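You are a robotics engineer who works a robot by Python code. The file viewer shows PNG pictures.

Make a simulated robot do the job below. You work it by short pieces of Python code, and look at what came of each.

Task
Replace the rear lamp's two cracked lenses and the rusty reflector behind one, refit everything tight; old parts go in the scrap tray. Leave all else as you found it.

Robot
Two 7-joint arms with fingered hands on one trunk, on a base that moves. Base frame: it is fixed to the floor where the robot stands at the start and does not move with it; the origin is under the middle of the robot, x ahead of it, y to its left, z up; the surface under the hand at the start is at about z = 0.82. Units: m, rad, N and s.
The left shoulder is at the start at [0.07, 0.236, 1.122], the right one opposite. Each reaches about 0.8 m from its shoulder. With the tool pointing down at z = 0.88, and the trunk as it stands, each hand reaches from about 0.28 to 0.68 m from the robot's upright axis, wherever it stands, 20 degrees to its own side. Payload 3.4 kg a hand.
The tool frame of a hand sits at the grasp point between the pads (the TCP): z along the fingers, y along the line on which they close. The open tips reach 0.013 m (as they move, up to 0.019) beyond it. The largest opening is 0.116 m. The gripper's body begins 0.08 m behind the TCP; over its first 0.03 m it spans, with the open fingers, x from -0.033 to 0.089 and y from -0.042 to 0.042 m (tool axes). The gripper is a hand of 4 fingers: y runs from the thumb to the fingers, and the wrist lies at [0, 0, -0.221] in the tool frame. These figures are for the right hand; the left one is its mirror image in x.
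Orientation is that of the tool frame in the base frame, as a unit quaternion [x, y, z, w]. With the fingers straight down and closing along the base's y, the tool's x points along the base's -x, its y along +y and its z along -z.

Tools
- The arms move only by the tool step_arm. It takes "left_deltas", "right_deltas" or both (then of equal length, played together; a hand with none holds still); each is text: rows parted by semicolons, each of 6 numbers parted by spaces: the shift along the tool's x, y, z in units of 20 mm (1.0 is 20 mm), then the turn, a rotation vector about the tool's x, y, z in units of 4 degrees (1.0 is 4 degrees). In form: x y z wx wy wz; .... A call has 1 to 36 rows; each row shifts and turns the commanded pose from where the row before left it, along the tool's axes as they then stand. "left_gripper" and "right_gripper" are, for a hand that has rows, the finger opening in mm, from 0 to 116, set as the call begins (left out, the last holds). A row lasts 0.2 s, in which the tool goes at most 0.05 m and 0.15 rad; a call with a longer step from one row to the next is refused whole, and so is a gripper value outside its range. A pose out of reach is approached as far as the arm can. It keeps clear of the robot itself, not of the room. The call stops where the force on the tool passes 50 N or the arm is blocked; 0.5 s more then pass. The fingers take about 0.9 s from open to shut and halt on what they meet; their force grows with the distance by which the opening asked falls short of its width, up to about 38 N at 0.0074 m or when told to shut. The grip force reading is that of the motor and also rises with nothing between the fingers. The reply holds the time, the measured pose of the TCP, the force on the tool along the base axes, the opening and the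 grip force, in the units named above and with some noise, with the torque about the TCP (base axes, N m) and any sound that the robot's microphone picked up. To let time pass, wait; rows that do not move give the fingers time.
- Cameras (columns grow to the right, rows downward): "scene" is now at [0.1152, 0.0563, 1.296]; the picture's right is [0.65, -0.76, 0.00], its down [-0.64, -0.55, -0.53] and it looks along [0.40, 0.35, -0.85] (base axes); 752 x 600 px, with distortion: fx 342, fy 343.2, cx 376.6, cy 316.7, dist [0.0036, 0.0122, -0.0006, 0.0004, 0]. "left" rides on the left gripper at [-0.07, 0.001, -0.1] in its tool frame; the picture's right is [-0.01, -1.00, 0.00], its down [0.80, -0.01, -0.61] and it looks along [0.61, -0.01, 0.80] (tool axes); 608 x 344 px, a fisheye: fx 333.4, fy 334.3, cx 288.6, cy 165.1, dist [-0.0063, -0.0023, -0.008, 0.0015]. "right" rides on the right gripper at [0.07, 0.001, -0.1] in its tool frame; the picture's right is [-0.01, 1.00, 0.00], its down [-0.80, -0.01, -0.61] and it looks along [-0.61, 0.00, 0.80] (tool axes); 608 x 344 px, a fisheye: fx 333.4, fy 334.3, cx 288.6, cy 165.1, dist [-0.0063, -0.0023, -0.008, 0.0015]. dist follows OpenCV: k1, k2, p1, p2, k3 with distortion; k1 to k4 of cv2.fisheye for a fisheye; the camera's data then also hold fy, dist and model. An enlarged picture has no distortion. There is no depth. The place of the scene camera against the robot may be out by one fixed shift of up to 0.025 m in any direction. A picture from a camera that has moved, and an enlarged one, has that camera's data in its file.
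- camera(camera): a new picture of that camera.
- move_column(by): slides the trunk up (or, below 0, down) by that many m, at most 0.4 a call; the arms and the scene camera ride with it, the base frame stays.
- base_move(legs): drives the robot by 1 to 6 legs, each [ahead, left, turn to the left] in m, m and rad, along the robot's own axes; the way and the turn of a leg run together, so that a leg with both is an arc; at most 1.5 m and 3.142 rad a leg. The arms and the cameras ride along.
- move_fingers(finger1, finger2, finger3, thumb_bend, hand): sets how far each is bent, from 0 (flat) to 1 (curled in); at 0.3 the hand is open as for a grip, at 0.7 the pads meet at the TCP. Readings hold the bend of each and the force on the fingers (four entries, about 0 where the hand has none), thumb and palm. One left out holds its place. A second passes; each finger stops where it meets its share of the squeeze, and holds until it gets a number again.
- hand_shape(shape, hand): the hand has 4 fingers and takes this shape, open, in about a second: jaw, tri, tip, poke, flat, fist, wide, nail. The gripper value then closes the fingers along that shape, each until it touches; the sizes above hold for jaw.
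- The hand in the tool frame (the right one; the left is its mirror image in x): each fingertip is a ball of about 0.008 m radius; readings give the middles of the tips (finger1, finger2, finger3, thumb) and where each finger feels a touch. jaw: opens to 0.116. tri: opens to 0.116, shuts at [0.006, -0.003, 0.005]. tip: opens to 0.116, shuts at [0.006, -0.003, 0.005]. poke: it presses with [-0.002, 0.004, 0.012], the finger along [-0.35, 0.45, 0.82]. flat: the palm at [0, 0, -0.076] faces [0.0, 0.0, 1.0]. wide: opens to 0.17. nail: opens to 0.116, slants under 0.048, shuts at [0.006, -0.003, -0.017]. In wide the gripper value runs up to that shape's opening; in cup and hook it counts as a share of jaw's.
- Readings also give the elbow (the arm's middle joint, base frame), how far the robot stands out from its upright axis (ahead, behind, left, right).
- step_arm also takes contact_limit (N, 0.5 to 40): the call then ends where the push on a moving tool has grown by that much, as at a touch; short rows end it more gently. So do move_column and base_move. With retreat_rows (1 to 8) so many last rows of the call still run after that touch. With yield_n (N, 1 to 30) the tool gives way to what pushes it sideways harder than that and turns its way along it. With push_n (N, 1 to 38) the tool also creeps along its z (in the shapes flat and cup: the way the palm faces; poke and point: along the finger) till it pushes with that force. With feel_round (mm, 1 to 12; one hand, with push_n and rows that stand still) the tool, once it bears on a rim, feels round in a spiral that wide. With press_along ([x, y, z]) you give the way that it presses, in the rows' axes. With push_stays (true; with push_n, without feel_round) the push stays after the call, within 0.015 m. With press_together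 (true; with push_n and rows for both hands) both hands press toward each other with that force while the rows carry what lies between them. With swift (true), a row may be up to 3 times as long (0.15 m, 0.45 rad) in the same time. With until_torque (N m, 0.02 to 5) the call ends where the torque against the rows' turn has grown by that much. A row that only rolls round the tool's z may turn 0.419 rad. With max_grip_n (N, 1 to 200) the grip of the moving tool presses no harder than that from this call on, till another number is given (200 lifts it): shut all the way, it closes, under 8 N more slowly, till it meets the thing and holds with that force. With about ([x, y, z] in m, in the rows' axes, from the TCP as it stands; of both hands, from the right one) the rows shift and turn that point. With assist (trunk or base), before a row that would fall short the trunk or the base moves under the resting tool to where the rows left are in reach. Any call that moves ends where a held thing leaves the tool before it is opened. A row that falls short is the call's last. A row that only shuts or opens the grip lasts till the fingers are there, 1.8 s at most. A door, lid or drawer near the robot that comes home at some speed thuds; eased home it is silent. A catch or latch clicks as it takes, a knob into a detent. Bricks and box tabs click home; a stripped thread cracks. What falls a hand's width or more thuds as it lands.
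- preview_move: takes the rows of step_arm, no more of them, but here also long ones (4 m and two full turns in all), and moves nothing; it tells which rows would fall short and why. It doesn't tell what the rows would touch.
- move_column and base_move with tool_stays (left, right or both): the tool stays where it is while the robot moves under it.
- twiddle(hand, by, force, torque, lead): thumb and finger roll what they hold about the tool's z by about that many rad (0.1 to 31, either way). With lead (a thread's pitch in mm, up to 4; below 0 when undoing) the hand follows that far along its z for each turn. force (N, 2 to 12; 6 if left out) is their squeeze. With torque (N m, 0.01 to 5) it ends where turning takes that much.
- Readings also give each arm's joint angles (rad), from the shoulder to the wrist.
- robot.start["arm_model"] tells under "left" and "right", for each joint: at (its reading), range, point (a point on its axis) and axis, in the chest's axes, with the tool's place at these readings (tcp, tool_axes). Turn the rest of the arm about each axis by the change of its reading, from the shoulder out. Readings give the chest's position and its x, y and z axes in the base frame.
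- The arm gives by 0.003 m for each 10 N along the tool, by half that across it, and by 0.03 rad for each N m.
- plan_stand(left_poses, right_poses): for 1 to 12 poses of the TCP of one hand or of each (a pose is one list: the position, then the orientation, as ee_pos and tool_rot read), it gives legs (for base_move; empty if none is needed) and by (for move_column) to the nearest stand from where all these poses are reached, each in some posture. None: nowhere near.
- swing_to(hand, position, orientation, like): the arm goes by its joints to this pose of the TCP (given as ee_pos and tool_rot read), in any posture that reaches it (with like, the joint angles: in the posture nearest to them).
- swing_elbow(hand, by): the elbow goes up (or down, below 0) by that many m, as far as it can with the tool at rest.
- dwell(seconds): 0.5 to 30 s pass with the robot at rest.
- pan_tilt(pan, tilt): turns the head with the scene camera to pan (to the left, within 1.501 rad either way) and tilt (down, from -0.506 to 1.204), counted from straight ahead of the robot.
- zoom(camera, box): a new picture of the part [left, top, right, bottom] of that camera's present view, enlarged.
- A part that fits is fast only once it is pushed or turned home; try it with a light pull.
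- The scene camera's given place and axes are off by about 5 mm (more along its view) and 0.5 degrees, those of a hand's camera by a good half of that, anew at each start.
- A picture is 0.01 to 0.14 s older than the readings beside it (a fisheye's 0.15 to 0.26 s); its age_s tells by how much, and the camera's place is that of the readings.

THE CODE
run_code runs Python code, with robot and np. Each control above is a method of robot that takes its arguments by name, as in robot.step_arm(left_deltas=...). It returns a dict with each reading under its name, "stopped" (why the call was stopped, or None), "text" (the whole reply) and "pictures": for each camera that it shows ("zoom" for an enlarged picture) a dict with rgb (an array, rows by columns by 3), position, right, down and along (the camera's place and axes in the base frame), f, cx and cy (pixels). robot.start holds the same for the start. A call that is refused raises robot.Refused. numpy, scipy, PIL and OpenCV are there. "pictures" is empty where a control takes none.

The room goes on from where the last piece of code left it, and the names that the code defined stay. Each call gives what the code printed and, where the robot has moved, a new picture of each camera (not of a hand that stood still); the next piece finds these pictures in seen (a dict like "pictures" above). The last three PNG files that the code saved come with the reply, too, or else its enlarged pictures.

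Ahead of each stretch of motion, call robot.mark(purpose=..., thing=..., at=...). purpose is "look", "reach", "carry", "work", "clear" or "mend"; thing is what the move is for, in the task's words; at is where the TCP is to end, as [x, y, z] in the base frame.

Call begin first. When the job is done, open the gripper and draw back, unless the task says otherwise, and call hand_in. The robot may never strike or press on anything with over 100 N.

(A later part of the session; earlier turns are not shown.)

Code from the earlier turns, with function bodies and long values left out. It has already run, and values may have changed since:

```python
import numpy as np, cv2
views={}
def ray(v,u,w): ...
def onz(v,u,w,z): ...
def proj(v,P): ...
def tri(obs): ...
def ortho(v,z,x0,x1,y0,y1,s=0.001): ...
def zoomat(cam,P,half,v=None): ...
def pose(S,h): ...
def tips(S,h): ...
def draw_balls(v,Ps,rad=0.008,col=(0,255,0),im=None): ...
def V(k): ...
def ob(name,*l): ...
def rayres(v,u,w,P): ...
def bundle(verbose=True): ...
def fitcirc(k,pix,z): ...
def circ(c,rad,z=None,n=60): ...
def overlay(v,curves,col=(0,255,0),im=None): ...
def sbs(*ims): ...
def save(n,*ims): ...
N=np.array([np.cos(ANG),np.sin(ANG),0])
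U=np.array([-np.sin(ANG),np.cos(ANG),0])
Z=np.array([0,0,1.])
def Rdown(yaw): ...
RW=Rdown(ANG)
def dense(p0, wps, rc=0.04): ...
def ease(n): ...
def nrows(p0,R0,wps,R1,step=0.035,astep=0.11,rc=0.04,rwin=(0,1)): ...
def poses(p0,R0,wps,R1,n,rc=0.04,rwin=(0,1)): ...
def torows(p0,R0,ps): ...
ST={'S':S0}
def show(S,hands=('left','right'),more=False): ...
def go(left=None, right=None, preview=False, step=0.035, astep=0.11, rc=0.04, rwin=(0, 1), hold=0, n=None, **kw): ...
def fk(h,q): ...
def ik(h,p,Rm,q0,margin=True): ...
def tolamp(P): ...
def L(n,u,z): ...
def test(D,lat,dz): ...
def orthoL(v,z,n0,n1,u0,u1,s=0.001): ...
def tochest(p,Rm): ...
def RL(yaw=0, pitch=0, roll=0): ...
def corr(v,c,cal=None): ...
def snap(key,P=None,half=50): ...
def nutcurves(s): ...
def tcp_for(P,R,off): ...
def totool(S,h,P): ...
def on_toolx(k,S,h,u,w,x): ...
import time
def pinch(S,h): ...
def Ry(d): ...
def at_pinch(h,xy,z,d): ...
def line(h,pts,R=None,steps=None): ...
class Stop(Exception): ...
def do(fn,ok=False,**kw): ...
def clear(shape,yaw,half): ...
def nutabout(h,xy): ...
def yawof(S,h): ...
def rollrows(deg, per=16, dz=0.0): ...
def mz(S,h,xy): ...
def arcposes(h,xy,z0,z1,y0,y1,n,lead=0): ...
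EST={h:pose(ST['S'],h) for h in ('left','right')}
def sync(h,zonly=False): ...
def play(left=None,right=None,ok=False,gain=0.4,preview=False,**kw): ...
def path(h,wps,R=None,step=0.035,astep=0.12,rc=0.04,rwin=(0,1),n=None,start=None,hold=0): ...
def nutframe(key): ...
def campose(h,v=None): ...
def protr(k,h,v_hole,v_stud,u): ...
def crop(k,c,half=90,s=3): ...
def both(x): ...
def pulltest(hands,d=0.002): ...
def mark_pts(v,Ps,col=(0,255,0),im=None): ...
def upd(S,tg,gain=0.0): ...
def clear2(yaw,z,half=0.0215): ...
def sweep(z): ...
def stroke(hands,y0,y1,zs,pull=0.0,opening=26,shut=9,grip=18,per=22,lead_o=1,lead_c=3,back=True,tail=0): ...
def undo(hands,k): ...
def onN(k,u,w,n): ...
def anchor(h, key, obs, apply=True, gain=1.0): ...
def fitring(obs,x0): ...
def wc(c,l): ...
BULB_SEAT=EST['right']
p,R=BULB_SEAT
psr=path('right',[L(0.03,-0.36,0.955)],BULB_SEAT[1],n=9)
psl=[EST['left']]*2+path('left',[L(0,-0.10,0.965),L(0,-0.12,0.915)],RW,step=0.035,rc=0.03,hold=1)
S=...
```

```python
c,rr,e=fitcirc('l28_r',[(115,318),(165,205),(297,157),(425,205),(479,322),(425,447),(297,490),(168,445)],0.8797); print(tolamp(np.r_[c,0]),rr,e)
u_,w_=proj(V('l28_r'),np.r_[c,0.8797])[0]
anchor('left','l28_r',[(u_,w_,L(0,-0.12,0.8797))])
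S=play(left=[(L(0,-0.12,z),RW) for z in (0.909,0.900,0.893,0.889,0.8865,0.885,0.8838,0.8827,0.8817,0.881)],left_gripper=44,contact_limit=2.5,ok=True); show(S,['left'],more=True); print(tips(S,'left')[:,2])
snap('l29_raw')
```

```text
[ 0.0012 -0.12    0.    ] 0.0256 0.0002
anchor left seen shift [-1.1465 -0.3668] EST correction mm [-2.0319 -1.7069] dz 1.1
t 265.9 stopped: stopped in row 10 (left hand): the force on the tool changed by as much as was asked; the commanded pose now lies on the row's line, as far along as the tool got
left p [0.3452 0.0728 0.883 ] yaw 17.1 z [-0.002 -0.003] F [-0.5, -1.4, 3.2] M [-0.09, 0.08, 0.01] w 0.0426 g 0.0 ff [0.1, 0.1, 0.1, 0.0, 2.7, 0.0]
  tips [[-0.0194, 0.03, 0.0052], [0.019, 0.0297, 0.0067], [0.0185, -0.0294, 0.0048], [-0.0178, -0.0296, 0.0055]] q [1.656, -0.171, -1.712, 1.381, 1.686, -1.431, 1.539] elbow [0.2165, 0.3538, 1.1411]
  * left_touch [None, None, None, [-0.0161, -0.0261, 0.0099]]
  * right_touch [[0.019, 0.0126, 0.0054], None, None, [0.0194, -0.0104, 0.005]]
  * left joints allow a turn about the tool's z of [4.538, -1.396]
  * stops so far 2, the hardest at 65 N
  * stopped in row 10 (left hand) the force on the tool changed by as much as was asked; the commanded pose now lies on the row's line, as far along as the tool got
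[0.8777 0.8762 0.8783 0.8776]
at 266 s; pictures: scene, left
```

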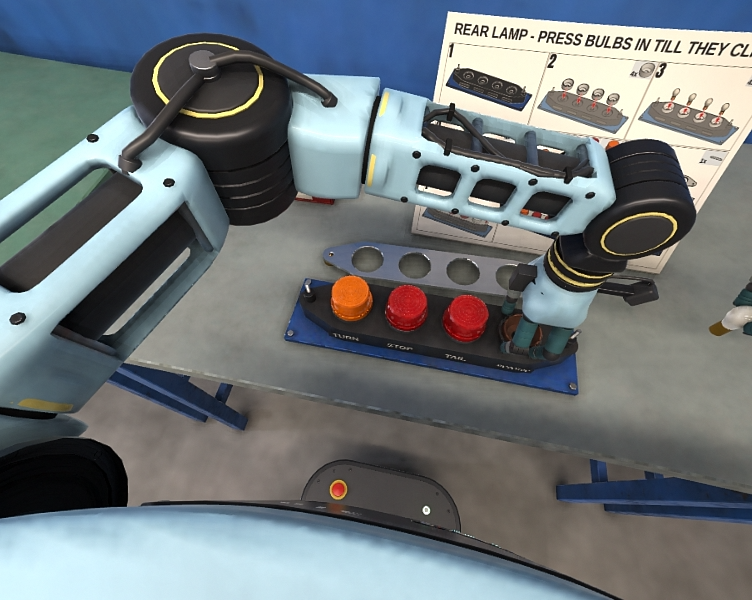

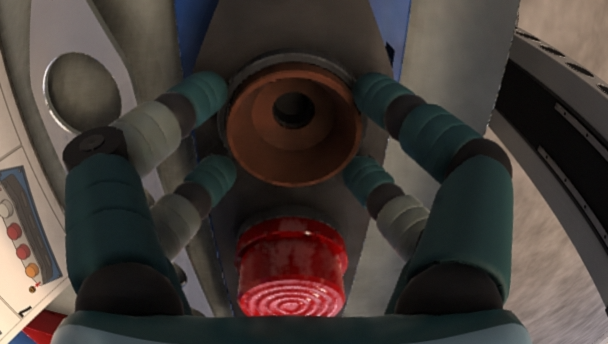

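```python
EST['left']=(L(0.001,-0.12,EST['left'][0][2]),RW)
S=play(left=[(L(0,-0.12,0.8838),RW)]*5,left_gripper=32,max_grip_n=5); show(S,['left'],more=True); print(tips(S,'left')[:,2])
snap('l30_r',L(0,-0.12,0.875),95); snap('l30_raw'); save('a.png',views['l30_r']['rgb'])
```

```text
t 267.5 stopped: None
left p [0.3444 0.0739 0.8852] yaw 17.2 z [0.001 0.002] F [0.5, -0.3, 2.7] M [-0.04, 0.0, -0.01] w 0.0367 g 5.6 ff [4.0, 2.9, 2.6, 0.0, 3.5, 0.1]
  tips [[-0.0186, 0.0255, 0.0042], [0.0192, 0.0236, 0.0048], [0.0196, -0.0244, 0.0043], [-0.0198, -0.0258, 0.0041]] q [1.66, -0.168, -1.71, 1.388, 1.686, -1.433, 1.545] elbow [0.2182, 0.3499, 1.1425]
  * left_mean force [0.27, -0.48, 2.05]
  * left_touch [[-0.0166, 0.0218, 0.0075], [0.0147, 0.0192, 0.0063], [0.016, -0.0196, 0.0058], [-0.016, -0.0219, 0.0066]]
  * right_mean force [0.02, 0.09, -0.17]
  * right_touch [[0.0189, 0.0121, 0.0058], None, None, [0.02, -0.0108, 0.0053]]
  * left joints allow a turn about the tool's z of [4.538, -1.396]
  * stops so far 2, the hardest at 65 N
[0.881  0.8805 0.8809 0.881 ]
at 268 s; pictures: scene, left, a.png
```

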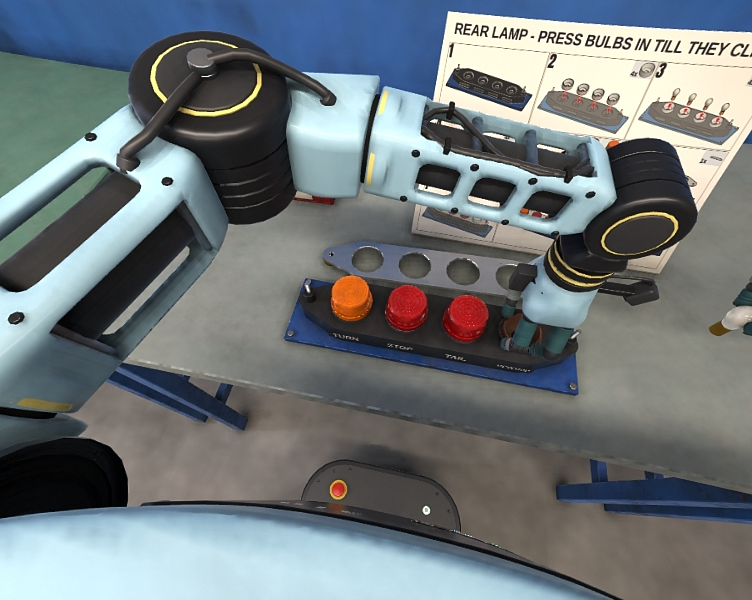

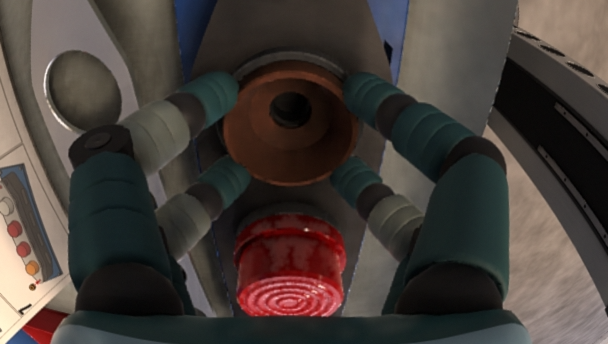

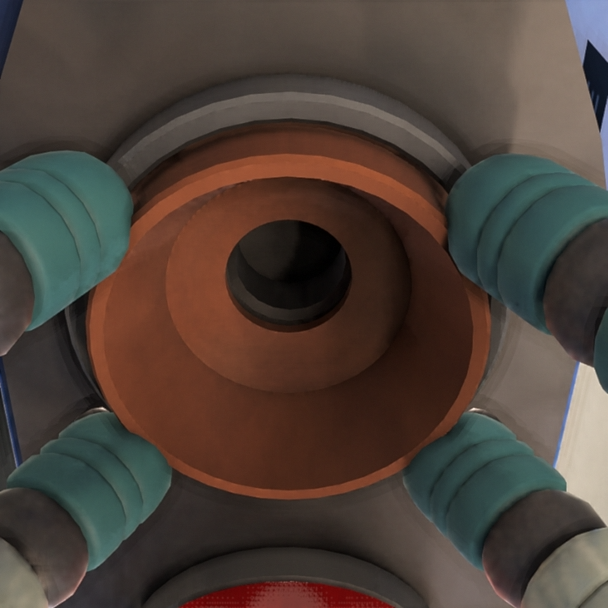

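```python
REF_SEAT=EST['left']; p,R=EST['left']
robot.mark(purpose='carry',thing='rusty reflector to the scrap tray',at=L(0.345,0.335,0.85).round(4).tolist())
S=play(left=[(p+Z*d,R) for d in (0.002,0.005,0.009,0.014,0.021,0.030)],contact_limit=8); show(S,['left'],more=True)
snap('l31_raw'); snap('s24_w',L(0,-0.12,0.885),45); save('a.png',views['s24_w']['rgb'])
```

```text
t 269.6 stopped: None
left p [0.3442 0.0728 0.9136] yaw 17.2 z [0.001 0.002] F [0.9, -0.2, -0.4] M [0.02, -0.03, 0.01] w 0.0363 g 3.6 ff [2.8, 1.5, 1.6, 0.0, 2.5, 0.1]
  tips [[-0.0195, 0.0253, 0.0041], [0.0192, 0.0236, 0.0048], [0.0186, -0.0252, 0.004], [-0.0198, -0.0258, 0.0041]] q [1.7, -0.164, -1.656, 1.388, 1.716, -1.489, 1.543] elbow [0.22, 0.3514, 1.1558]
  * left_touch [[-0.0153, 0.0211, 0.0044], [0.0154, 0.0193, 0.0034], [0.0149, -0.0184, 0.0044], [-0.0145, -0.021, 0.0039]]
  * right_touch [[0.0186, 0.0127, 0.0052], None, None, [0.0187, -0.0109, 0.0052]]
  * left joints allow a turn about the tool's z of [4.538, -1.396]
  * stops so far 2, the hardest at 65 N
at 270 s; pictures: scene, left, a.png
```

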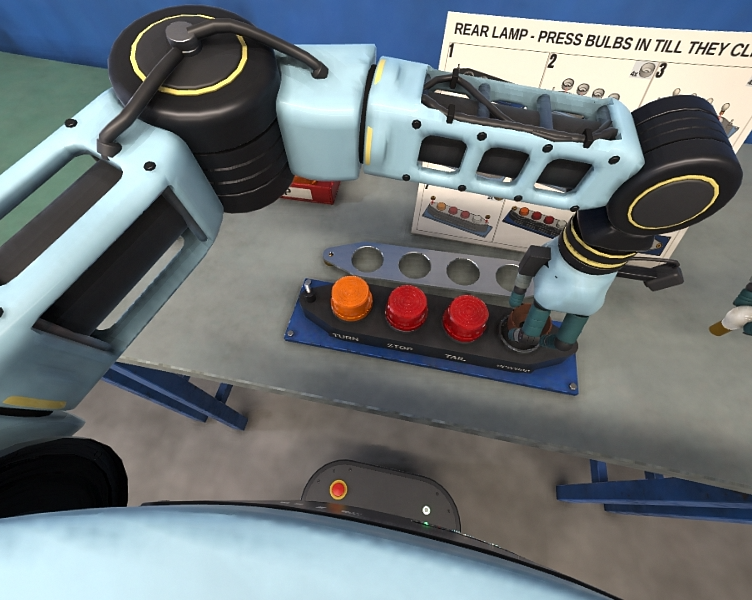

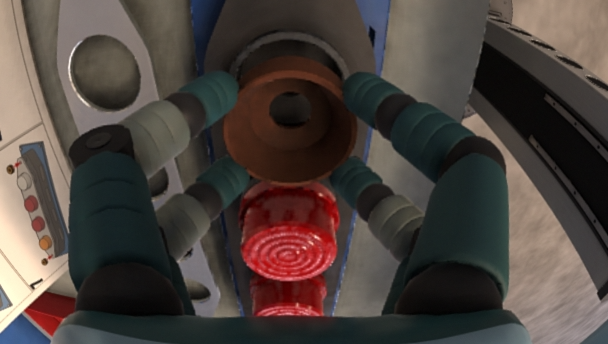

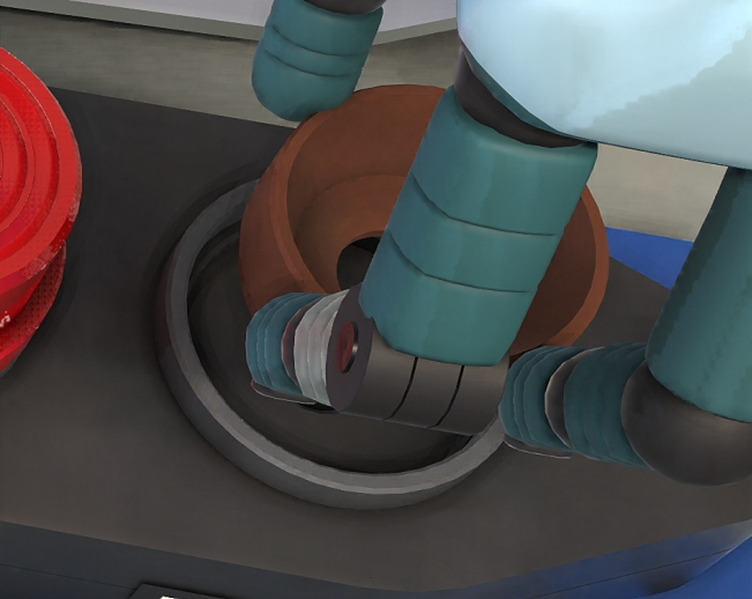

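```python
p,R=EST['left']
RT3=RL(90,27,0); T3=L(0.348,0.335,0.872)
ps=path('left',[[p[0],p[1],0.965],L(0.04,0.08,0.965),L(0.325,0.33,0.95),T3],RT3,rwin=(0.05,0.85),step=0.042,astep=0.14,rc=0.04)
if play(left=ps,preview=True):
    S=play(left=ps); show(S,['left'])
    snap('s25_w',L(0,-0.12,0.87),35); save('a.png',views['s25_w']['rgb'])
    S=play(left=[(L(0.35,0.335,z),RT3) for z in (0.866,0.861,0.858,0.856,0.854,0.852,0.850,0.848)],contact_limit=2.0,ok=True); show(S,['left'])
```

```text
19 every row is in reach
t 274.9 stopped: None
left p [0.5466 0.6084 0.8713] yaw 106.9 z [0.433 0.131] F [-0.3, -0.5, -1.1] M [-0.01, -0.04, 0.0] w 0.0366 g 3.5 ff [3.2, 2.2, 2.5, 0.1, 2.9, 0.1]
  * left_touch [[-0.0158, 0.0209, 0.0039], [0.015, 0.0191, 0.0043], [0.0142, -0.0188, 0.0045], [-0.0153, -0.021, 0.004]]
  * right_touch [[0.0188, 0.0111, 0.0051], None, None, [0.019, -0.0117, 0.0061]]
  * left joints allow a turn about the tool's z of [4.712, -1.222]
  * stops so far 2, the hardest at 65 N
t 277.0 stopped: stopped in row 8 (left hand): the force on the tool changed by as much as was asked; the commanded pose now lies on the row's line, as far along as the tool got
left p [0.5473 0.6069 0.8535] yaw 106.9 z [0.433 0.131] F [0.2, -0.1, -0.4] M [0.03, -0.02, -0.03] w 0.0364 g 4.2 ff [3.4, 2.9, 2.8, 0.0, 3.4, 0.1]
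  * left_touch [[-0.0164, 0.0204, 0.004], [0.015, 0.0178, 0.0039], [0.0155, -0.0196, 0.0047], [-0.0165, -0.0209, 0.004]]
  * right_touch [[0.0188, 0.0114, 0.0061], None, None, [0.019, -0.0117, 0.005]]
  * left joints allow a turn about the tool's z of [4.712, -1.222]
  * stops so far 2, the hardest at 65 N
  * stopped in row 8 (left hand) the force on the tool changed by as much as was asked; the commanded pose now lies on the row's line, as far along as the tool got
at 277 s; pictures: scene, left, a.png
```

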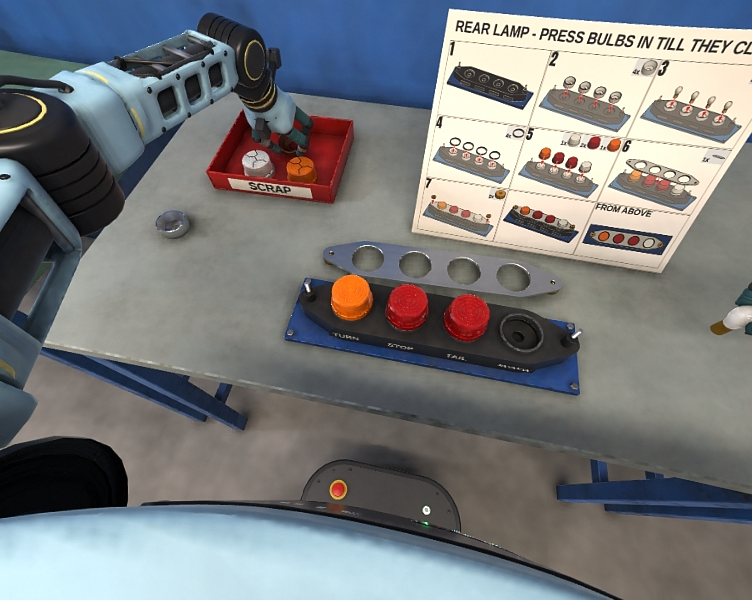

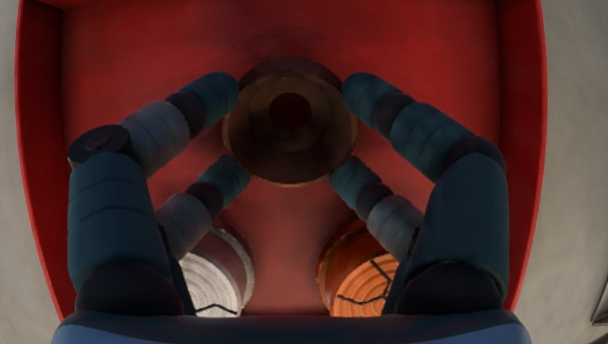

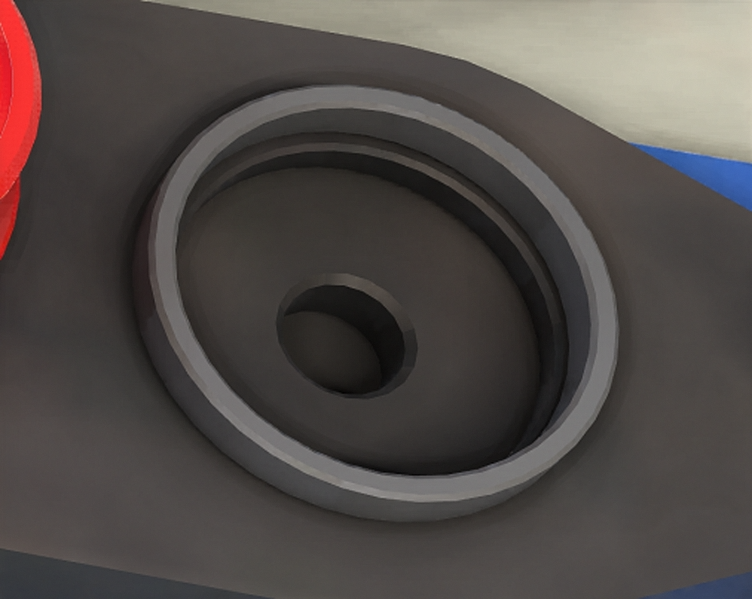

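```python
p,R=EST['left']
ps=[(p+Z*0.0005,R)]*3+[(p+Z*0.008-N*0.002,R),(p+Z*0.025-N*0.006,R)]
NR=L(0.116,0.4785,0.841)
ps+=path('left',[p+Z*0.085-N*0.025,[NR[0],NR[1],0.935],[NR[0],NR[1],0.885]],RW,start=ps[-1],rwin=(0.1,0.9),step=0.045,astep=0.14,rc=0.04,hold=1)
if play(left=ps,preview=True):
    robot.mark(purpose='reach',thing='new reflector',at=[float(NR[0]),float(NR[1]),0.842])
    S=play(left=ps,left_gripper=52); show(S,['left'],more=True)
    time.sleep(0.4)
    v=snap('l32_r',NR,80); snap('s26_tray',L(0.32,0.33,0.84),80)
    save('a.png',overlay(v,[circ(NR,0.025)]),views['s26_tray']['rgb'])
```

```text
23 every row is in reach
t 282.9 stopped: None
left p [0.2806 0.678  0.8849] yaw 16.7 z [-0.     0.003] F [0.5, -0.9, -0.3] M [0.0, 0.0, -0.02] w 0.0519 g 0.1 ff [0.0, 0.0, 0.0, 0.0, 0.0, 0.0]
  tips [[-0.0188, 0.0343, 0.006], [0.019, 0.0342, 0.0037], [0.0187, -0.0336, 0.0041], [-0.0187, -0.0337, 0.004]] q [1.616, 1.246, -1.674, 1.436, 1.592, -1.511, 0.183] elbow [-0.019, 0.6162, 1.124]
  * right_touch [[0.0191, 0.0112, 0.0057], None, None, [0.0186, -0.0123, 0.0046]]
  * left joints allow a turn about the tool's z of [3.142, -2.793]
  * stops so far 2, the hardest at 65 N
at 283 s; pictures: scene, left, a.png
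```

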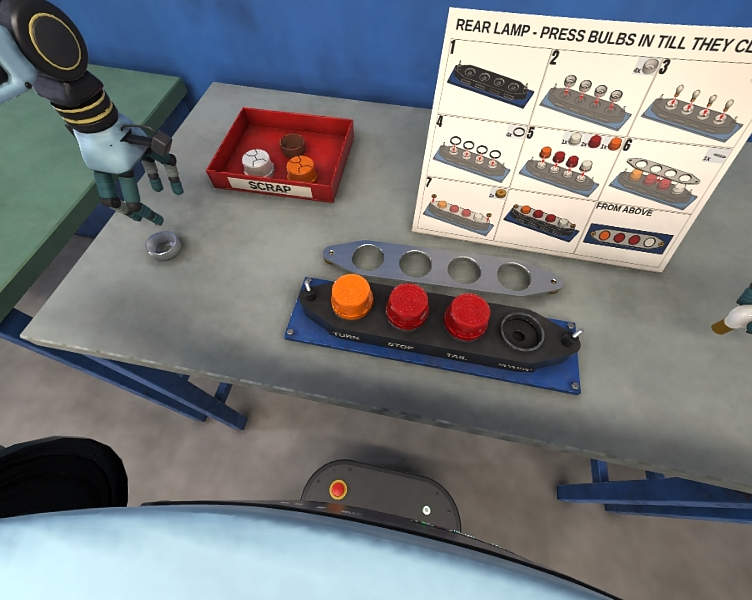

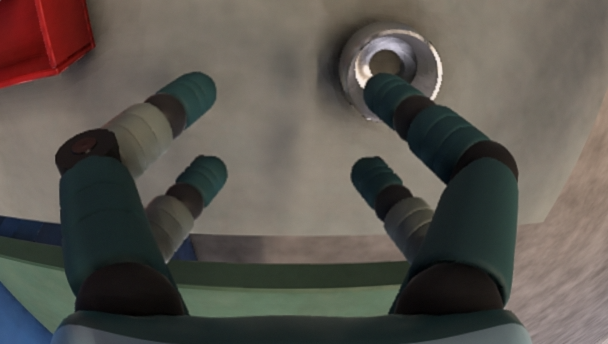

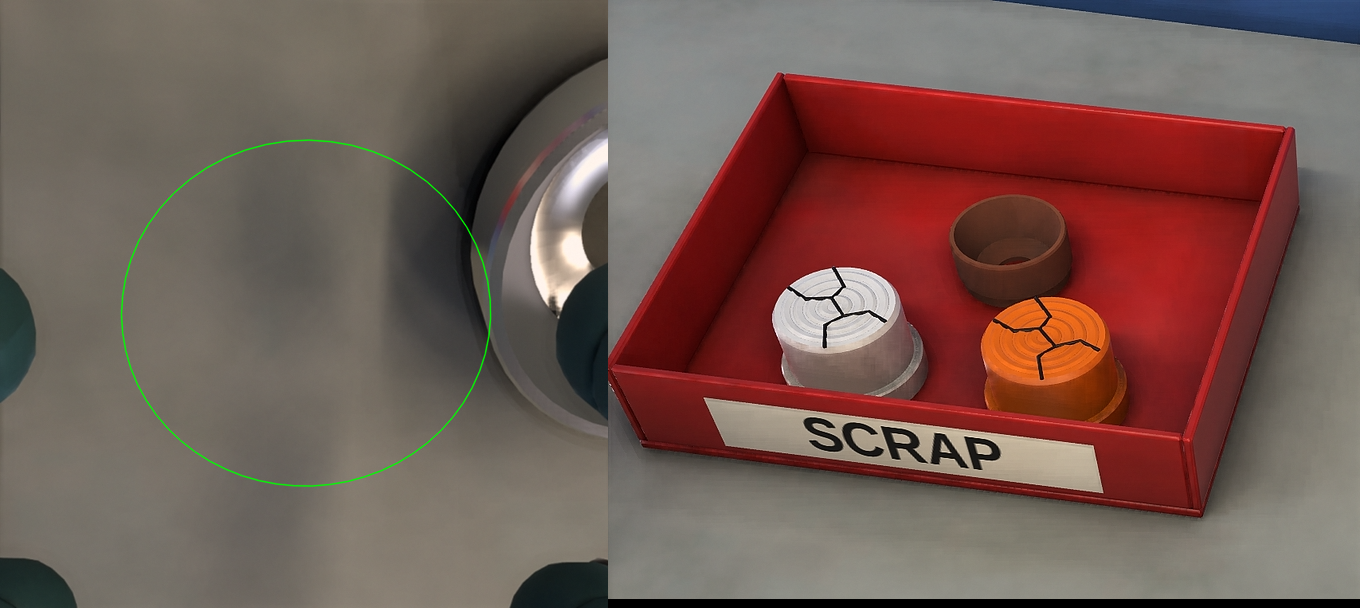

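```python
NR2=onz(V('l32_r'),304,304,0.841); snap('l32_raw')
NR2=onz(V('l32_raw'),398,78,0.841); print(tolamp(NR2))
v=snap('l33_r',NR2,75); v2=snap('s27_r',NR2,30)
time.sleep(1.0)
v3=snap('s27_r2',NR2,30)
save('a.png',overlay(v,[circ(NR2,0.025)]),overlay(v2,[circ(NR2,0.025)])); save('b.png',views['s27_r2']['rgb'])
print(ST['S'].get('heard'))
```

```text
[0.0654 0.4699 0.841 ]
None
at 283 s; pictures: a.png, b.png
```

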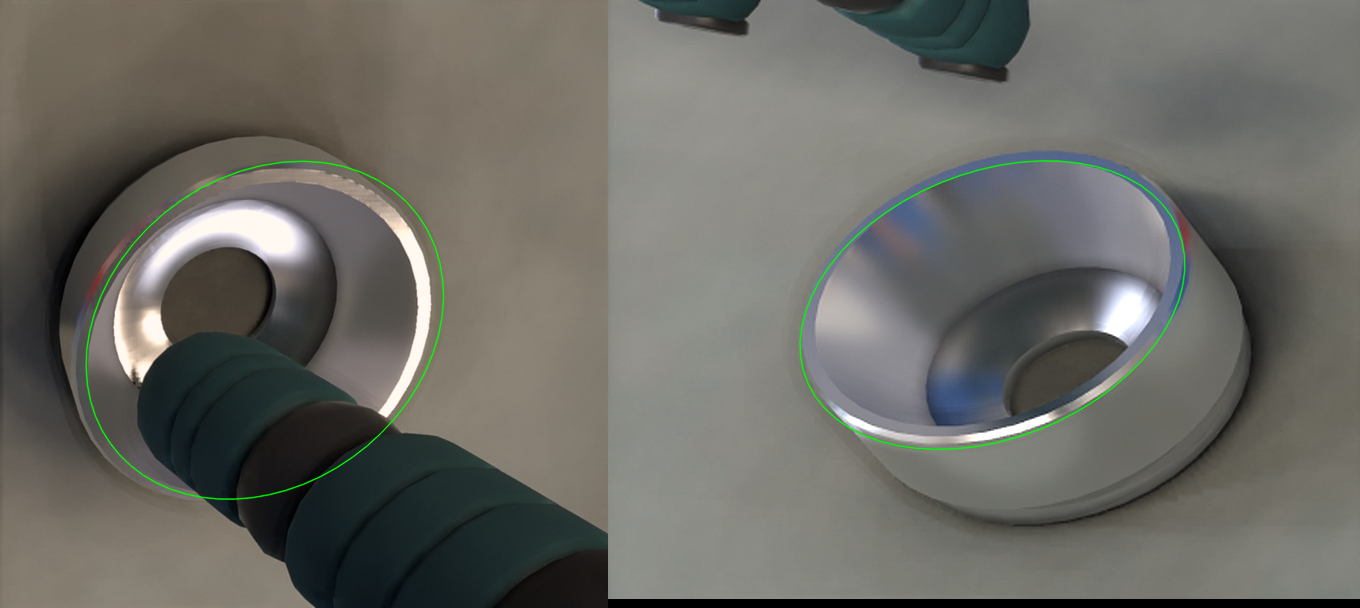

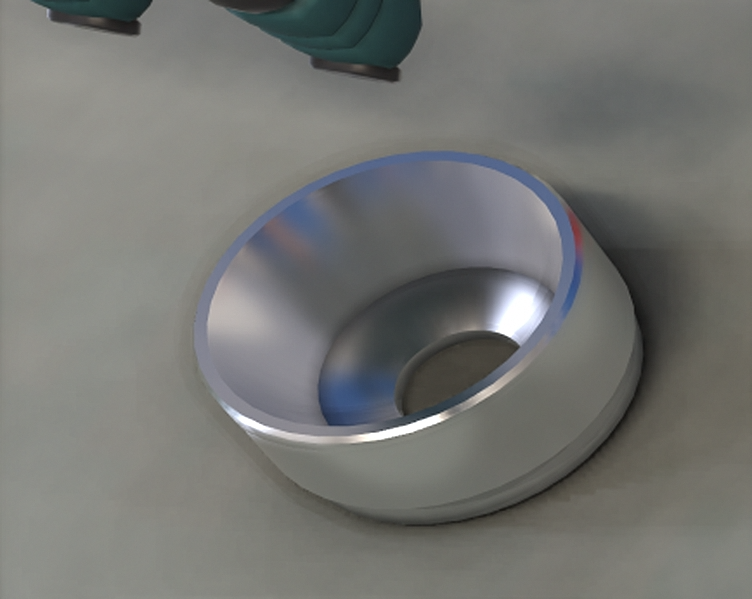

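```python
c,rr,e=fitcirc('l33_r',[(76,350),(110,255),(200,182),(290,167),(390,200),(431,295),(410,385),(110,460)],0.8408); print(tolamp(np.r_[c,0]),rr,e)
p,R=campose('left',views['l33_r']); d=c-p[:2]
tgt=np.r_[EST['left'][0][:2]+d,0.8415]; print(tolamp(tgt))
robot.mark(purpose='reach',thing='new reflector',at=tgt.round(4).tolist())
S=play(left=path('left',[tgt+Z*0.035,tgt],RW,step=0.02,rc=0.015,hold=1)); show(S,['left'])
snap('l34_raw')
S=play(left=[EST['left']]*4,left_gripper=28,max_grip_n=6); show(S,['left'],more=True)
snap('l35_raw')
save('a.png',*[cv2.resize(views[k]['rgb'][30:230,180:400],None,fx=2.4,fy=2.4,interpolation=cv2.INTER_CUBIC) for k in ('l34_raw','l35_raw','l31_raw')])
```

```text
[0.0669 0.4705 0.    ] 0.0252 0.0002
[0.0666 0.4703 0.8415]
t 284.9 stopped: None
left p [0.2347 0.6555 0.8425] yaw 16.7 z [0.002 0.003] F [-0.8, 0.5, -0.3] M [-0.04, 0.0, 0.0] w 0.0519 g 0.0 ff [0.0, 0.1, 0.0, 0.0, 0.0, 0.0]
  * right_touch [[0.0194, 0.0115, 0.0056], None, None, [0.0185, -0.0122, 0.0051]]
  * left joints allow a turn about the tool's z of [3.142, -2.618]
  * stops so far 2, the hardest at 65 N
t 286.8 stopped: None
left p [0.2348 0.6555 0.8426] yaw 16.7 z [-0.     0.003] F [-0.3, -0.1, -0.4] M [-0.01, 0.04, 0.02] w 0.0349 g 4.1 ff [3.2, 2.8, 3.3, 0.0, 2.6, 0.0]
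  tips [[-0.0188, 0.0252, 0.0053], [0.0192, 0.0246, 0.0043], [0.0188, -0.0261, 0.0045], [-0.0189, -0.0261, 0.0051]] q [1.531, 1.414, -1.695, 1.682, 1.543, -1.405, 0.265] elbow [-0.0622, 0.6157, 1.1134]
  * left_mean force [-0.11, 0.07, 0.06]
  * left_touch [[-0.0161, 0.0203, 0.0054], [0.0157, 0.0202, 0.0032], [0.017, -0.02, 0.0058], [-0.0154, -0.0214, 0.0045]]
  * right_mean force [-0.08, -0.04, 0.03]
  * right_touch [[0.019, 0.0115, 0.0054], None, None, [0.0188, -0.013, 0.0052]]
  * left joints allow a turn about the tool's z of [3.142, -2.618]
  * stops so far 2, the hardest at 65 N
at 287 s; pictures: scene, left, a.png
```

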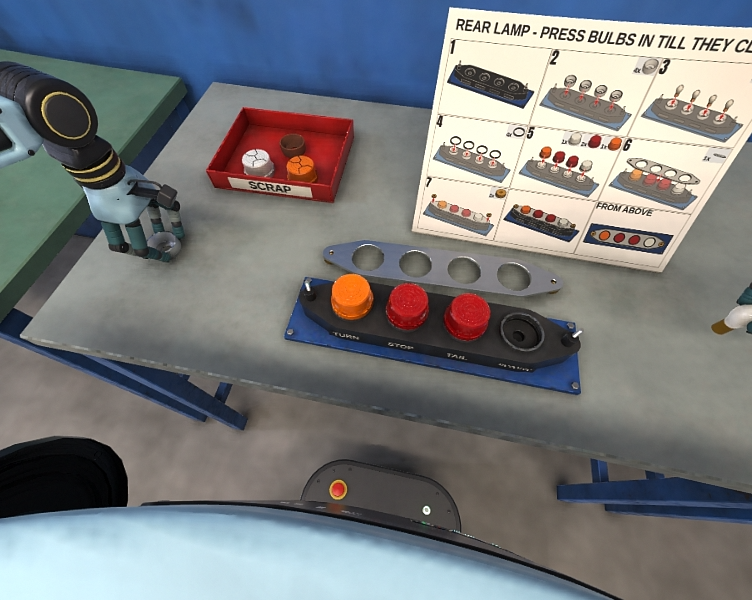

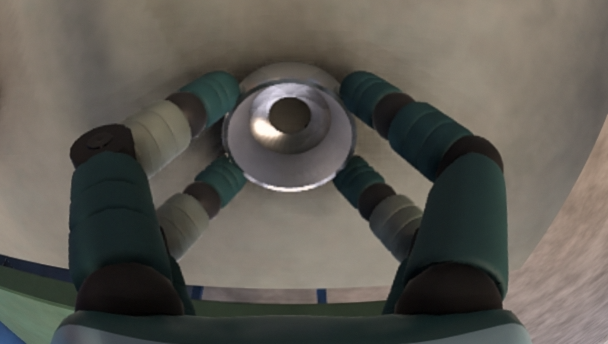

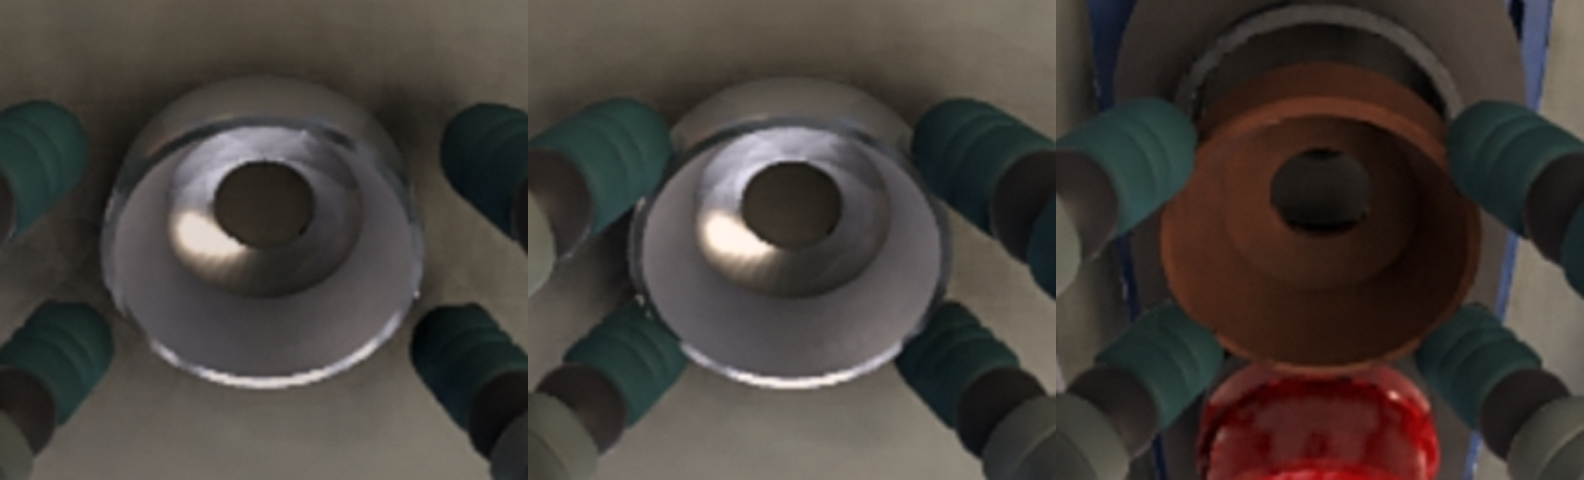

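```python
p,R=EST['left']
ps=path('left',[[p[0],p[1],0.955],L(0,-0.12,0.955),L(0,-0.12,0.9136)],RW,step=0.042,rc=0.04,hold=1)
robot.mark(purpose='carry',thing='new reflector into the REVERSE seat',at=L(0,-0.12,0.883).round(4).tolist())
if play(left=ps,preview=True):
    S=play(left=ps); show(S,['left'])
    time.sleep(0.5)
    snap('l36_raw'); snap('s28_w',L(0,-0.12,0.885),45)
    save('a.png',*[cv2.resize(views[k]['rgb'][10:300,190:390],None,fx=3.5,fy=3.5,interpolation=cv2.INTER_CUBIC) for k in ('l36_raw','l31_raw')])
    save('b.png',views['s28_w']['rgb'],views['s24_w']['rgb'])
```

```text
21 every row is in reach
t 292.5 stopped: None
left p [0.3466 0.0699 0.9136] yaw 17.2 z [ 0.004 -0.005] F [-0.1, 0.0, -0.2] M [0.0, 0.0, -0.03] w 0.0348 g 5.7 ff [4.8, 3.8, 4.6, 0.0, 3.6, 0.1]
  * left_touch [[-0.0164, 0.0201, 0.0045], [0.0152, 0.0196, 0.004], [0.0167, -0.0201, 0.0037], [-0.0155, -0.02, 0.0039]]
  * right_touch [[0.0187, 0.0107, 0.0054], None, None, [0.019, -0.0125, 0.0049]]
  * left joints allow a turn about the tool's z of [4.538, -1.396]
  * stops so far 2, the hardest at 65 N
at 293 s; pictures: scene, left, a.png, b.png
```

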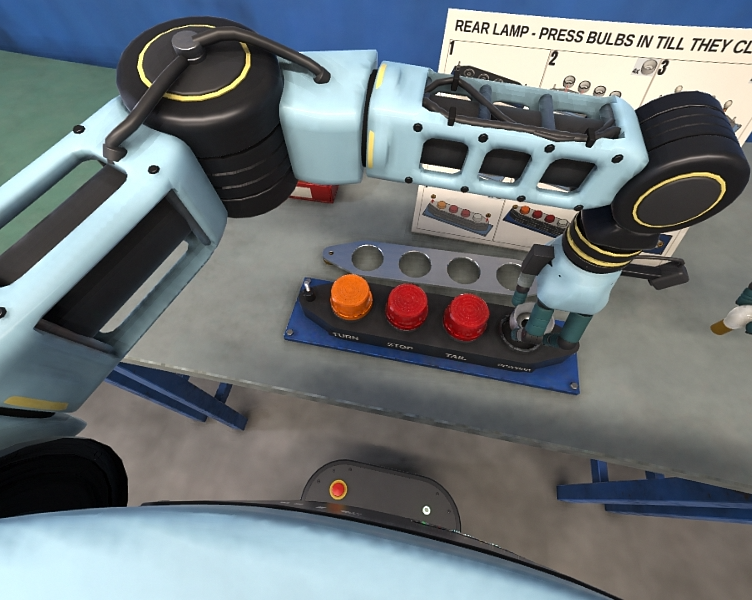

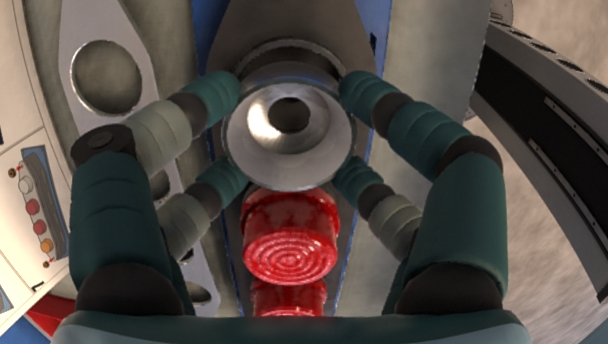

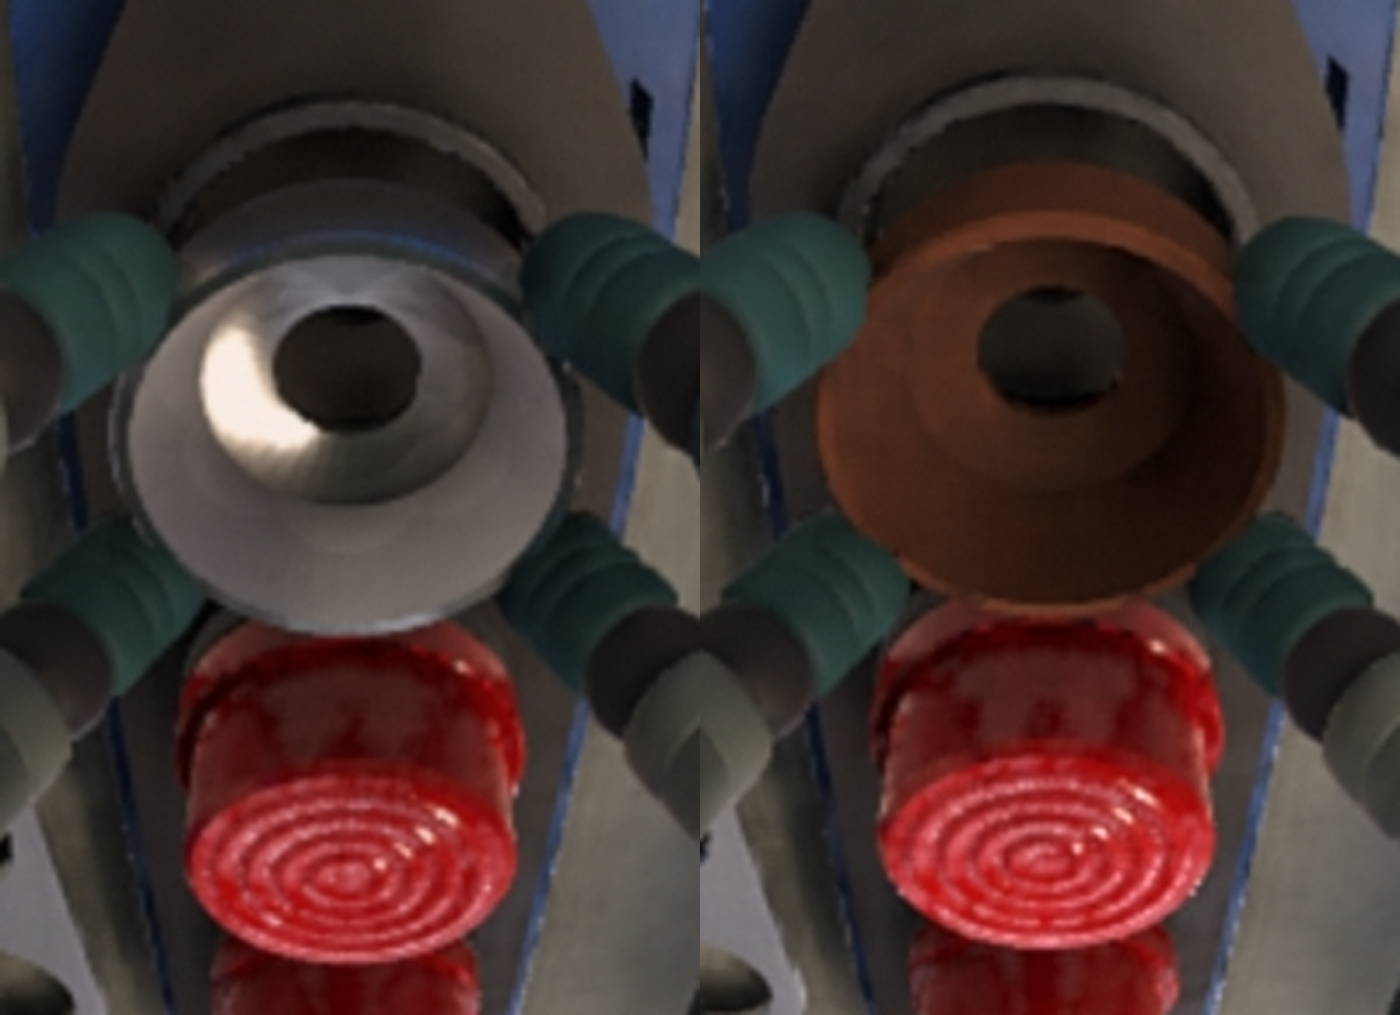

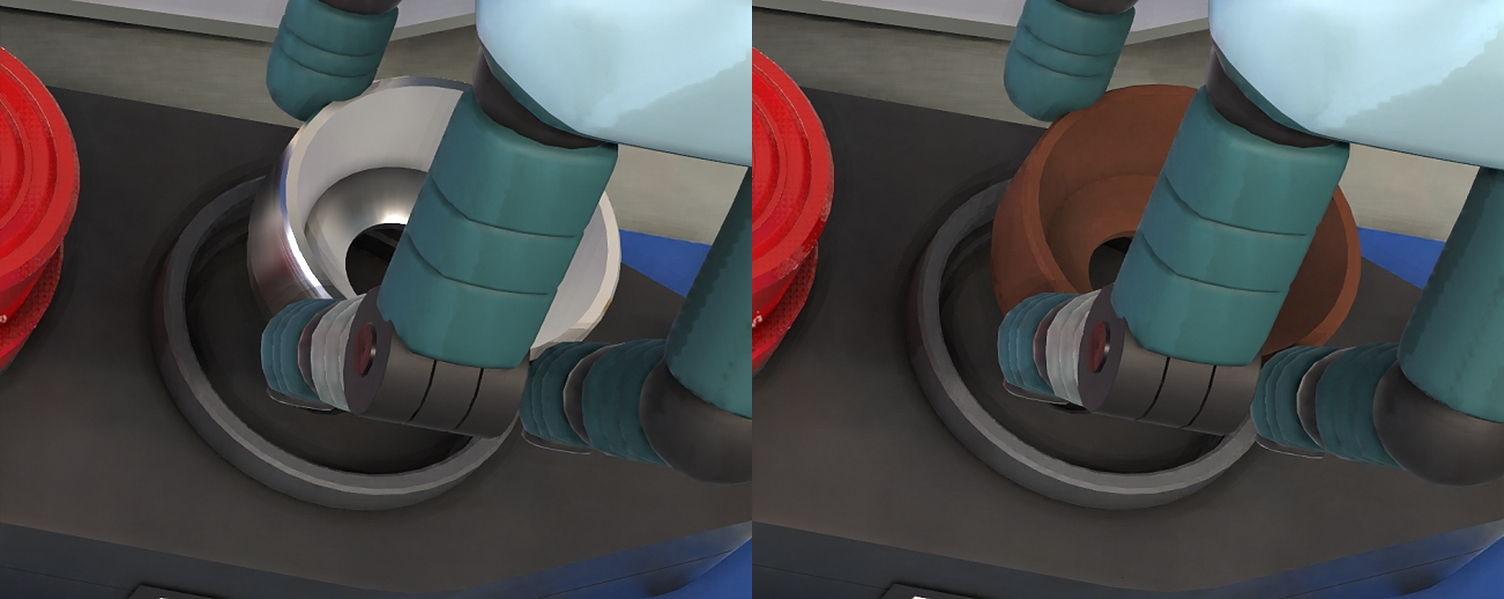

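```python
pa,_=campose('left',views['l36_raw']); pb,_=campose('left',views['l31_raw'])
da=onz(V('l36_raw'),190+636/3.5,10+82/3.5,0.862)-pa; db=onz(V('l31_raw'),190+(1331-700)/3.5,10+60/3.5,0.862)-pb
d=da-db; print(d@N,d@U,pa[2],pb[2])
EST['left']=(EST['left'][0]-np.r_[d[:2],0]+0.0002*N,RW)
S=play(left=[(L(0,-0.12,z),RW) for z in (0.909,0.903,0.898,0.895,0.8925,0.890,0.888,0.886,0.8845,0.883,0.882,0.881)],contact_limit=3,ok=True); show(S,['left'],more=True)
snap('l37_raw'); snap('s29_w',L(0,-0.12,0.88),40)
save('a.png',*[cv2.resize(views[k]['rgb'][10:300,190:390],None,fx=3,fy=3,interpolation=cv2.INTER_CUBIC) for k in ('l37_raw','l30_raw')])
save('b.png',views['s29_w']['rgb'])
```

```text
-0.0007630916211738562 0.0027617944520747627 0.9136980788379526 0.9139170330671303
t 294.9 stopped: stopped in row 9 (left hand): the force on the tool changed by as much as was asked; the commanded pose now lies on the row's line, as far along as the tool got
left p [0.3438 0.0722 0.8886] yaw 17.2 z [ 0.004 -0.005] F [0.3, 0.0, -0.3] M [-0.02, 0.02, 0.0] w 0.0345 g 6.2 ff [5.1, 4.3, 5.1, 0.0, 3.8, 0.0]
  tips [[-0.019, 0.0249, 0.0045], [0.0194, 0.0236, 0.0034], [0.0192, -0.0249, 0.0047], [-0.0188, -0.0248, 0.0036]] q [1.639, -0.159, -1.665, 1.398, 1.653, -1.475, 1.553] elbow [0.2189, 0.3551, 1.1331]
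  * left_touch [[-0.0152, 0.0194, 0.004], [0.0153, 0.0197, 0.0045], [0.0157, -0.0204, 0.004], [-0.0146, -0.02, 0.0038]]
  * right_touch [[0.0189, 0.0108, 0.006], None, None, [0.0186, -0.0119, 0.0043]]
  * left joints allow a turn about the tool's z of [4.538, -1.396]
  * stops so far 2, the hardest at 65 N
  * stopped in row 9 (left hand) the force on the tool changed by as much as was asked; the commanded pose now lies on the row's line, as far along as the tool got
at 295 s; pictures: scene, left, a.png, b.png
```

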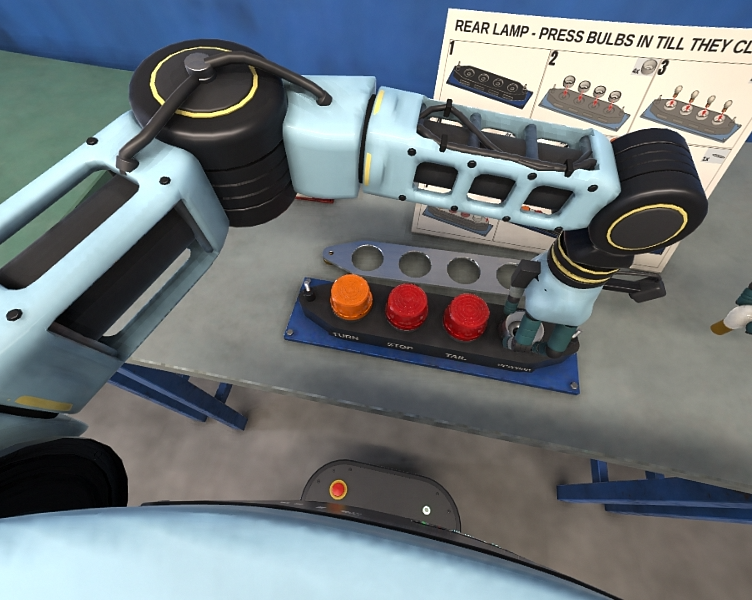

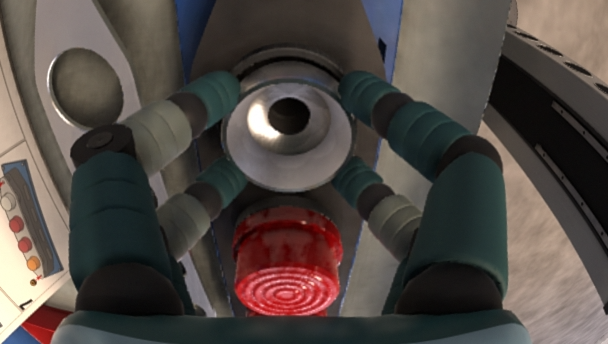

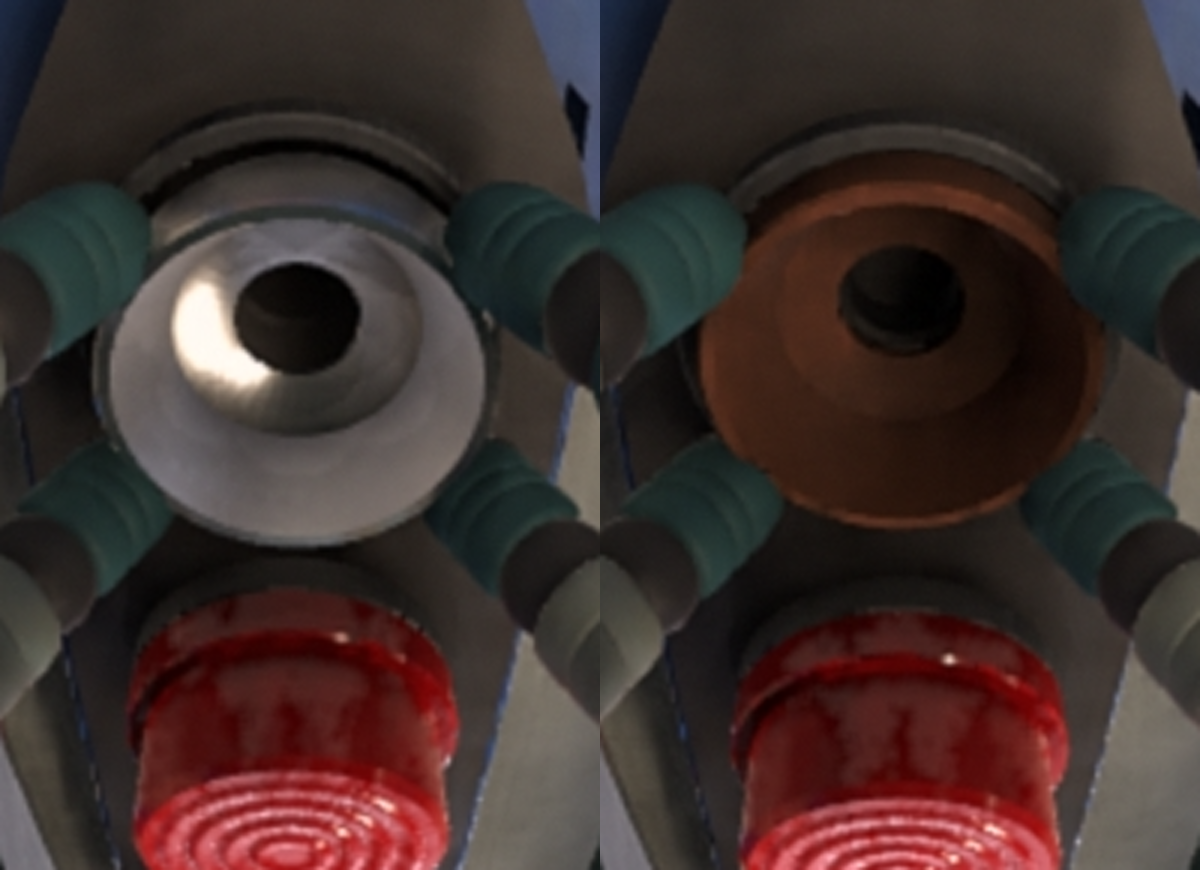

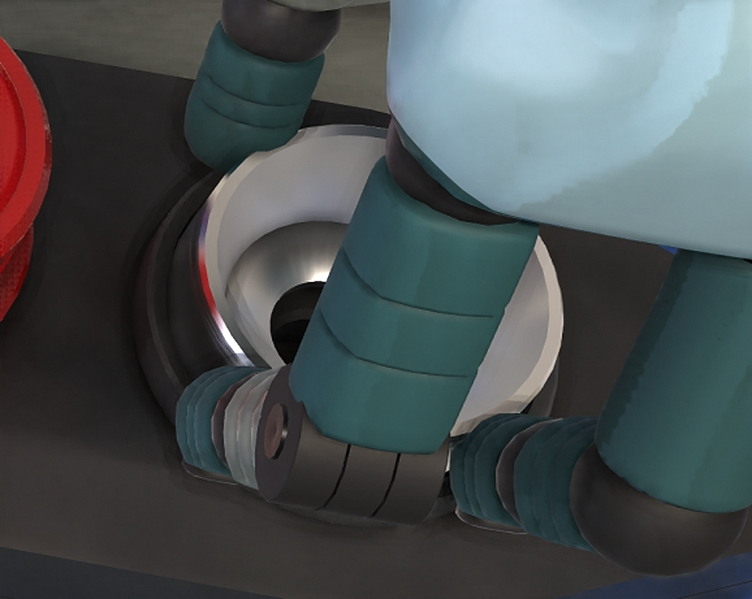

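```python
robot.mark(purpose='work',thing='seat the new reflector',at=L(0,-0.12,0.883).round(4).tolist())
S=do('step_arm',left_deltas=';'.join(['0 0 0 0 0 0']*3),push_n=6,feel_round=2,ok=True); sync('left'); show(S,['left'],more=True)
snap('l38_raw'); snap('s30_w',L(0,-0.12,0.88),40)
save('a.png',*[cv2.resize(views[k]['rgb'][10:300,190:390],None,fx=3,fy=3,interpolation=cv2.INTER_CUBIC) for k in ('l38_raw','l30_raw')])
save('b.png',views['s30_w']['rgb'])
```

```text
t 312.3 stopped: None
left p [0.3445 0.0701 0.8843] yaw 17.1 z [0.011 0.019] F [0.8, 0.9, 2.3] M [-0.02, 0.02, 0.01] w 0.0357 g 5.8 ff [5.4, 5.0, 5.5, 0.0, 5.0, 0.0]
  tips [[-0.0191, 0.0237, 0.0039], [0.0189, 0.0228, 0.0036], [0.0192, -0.0249, 0.0047], [-0.0188, -0.0248, 0.0036]] q [1.613, -0.185, -1.658, 1.375, 1.613, -1.501, 1.559] elbow [0.221, 0.3453, 1.1292]
  * left_mean force [0.23, -0.61, 2.81]
  * left_touch [[-0.0165, 0.0194, 0.0037], [0.0156, 0.0198, 0.0058], [0.0156, -0.0196, 0.0041], [-0.0157, -0.021, 0.0064]]
  * right_mean force [-0.02, -0.01, -0.08]
  * right_touch [[0.019, 0.0118, 0.0062], None, None, [0.019, -0.0118, 0.0049]]
  * left joints allow a turn about the tool's z of [4.538, -1.396]
  * the left tool went since the first touch [0.0005, -0.002, -0.0039]
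  * stops so far 2, the hardest at 65 N
at 312 s; pictures: scene, left, a.png, b.png
```

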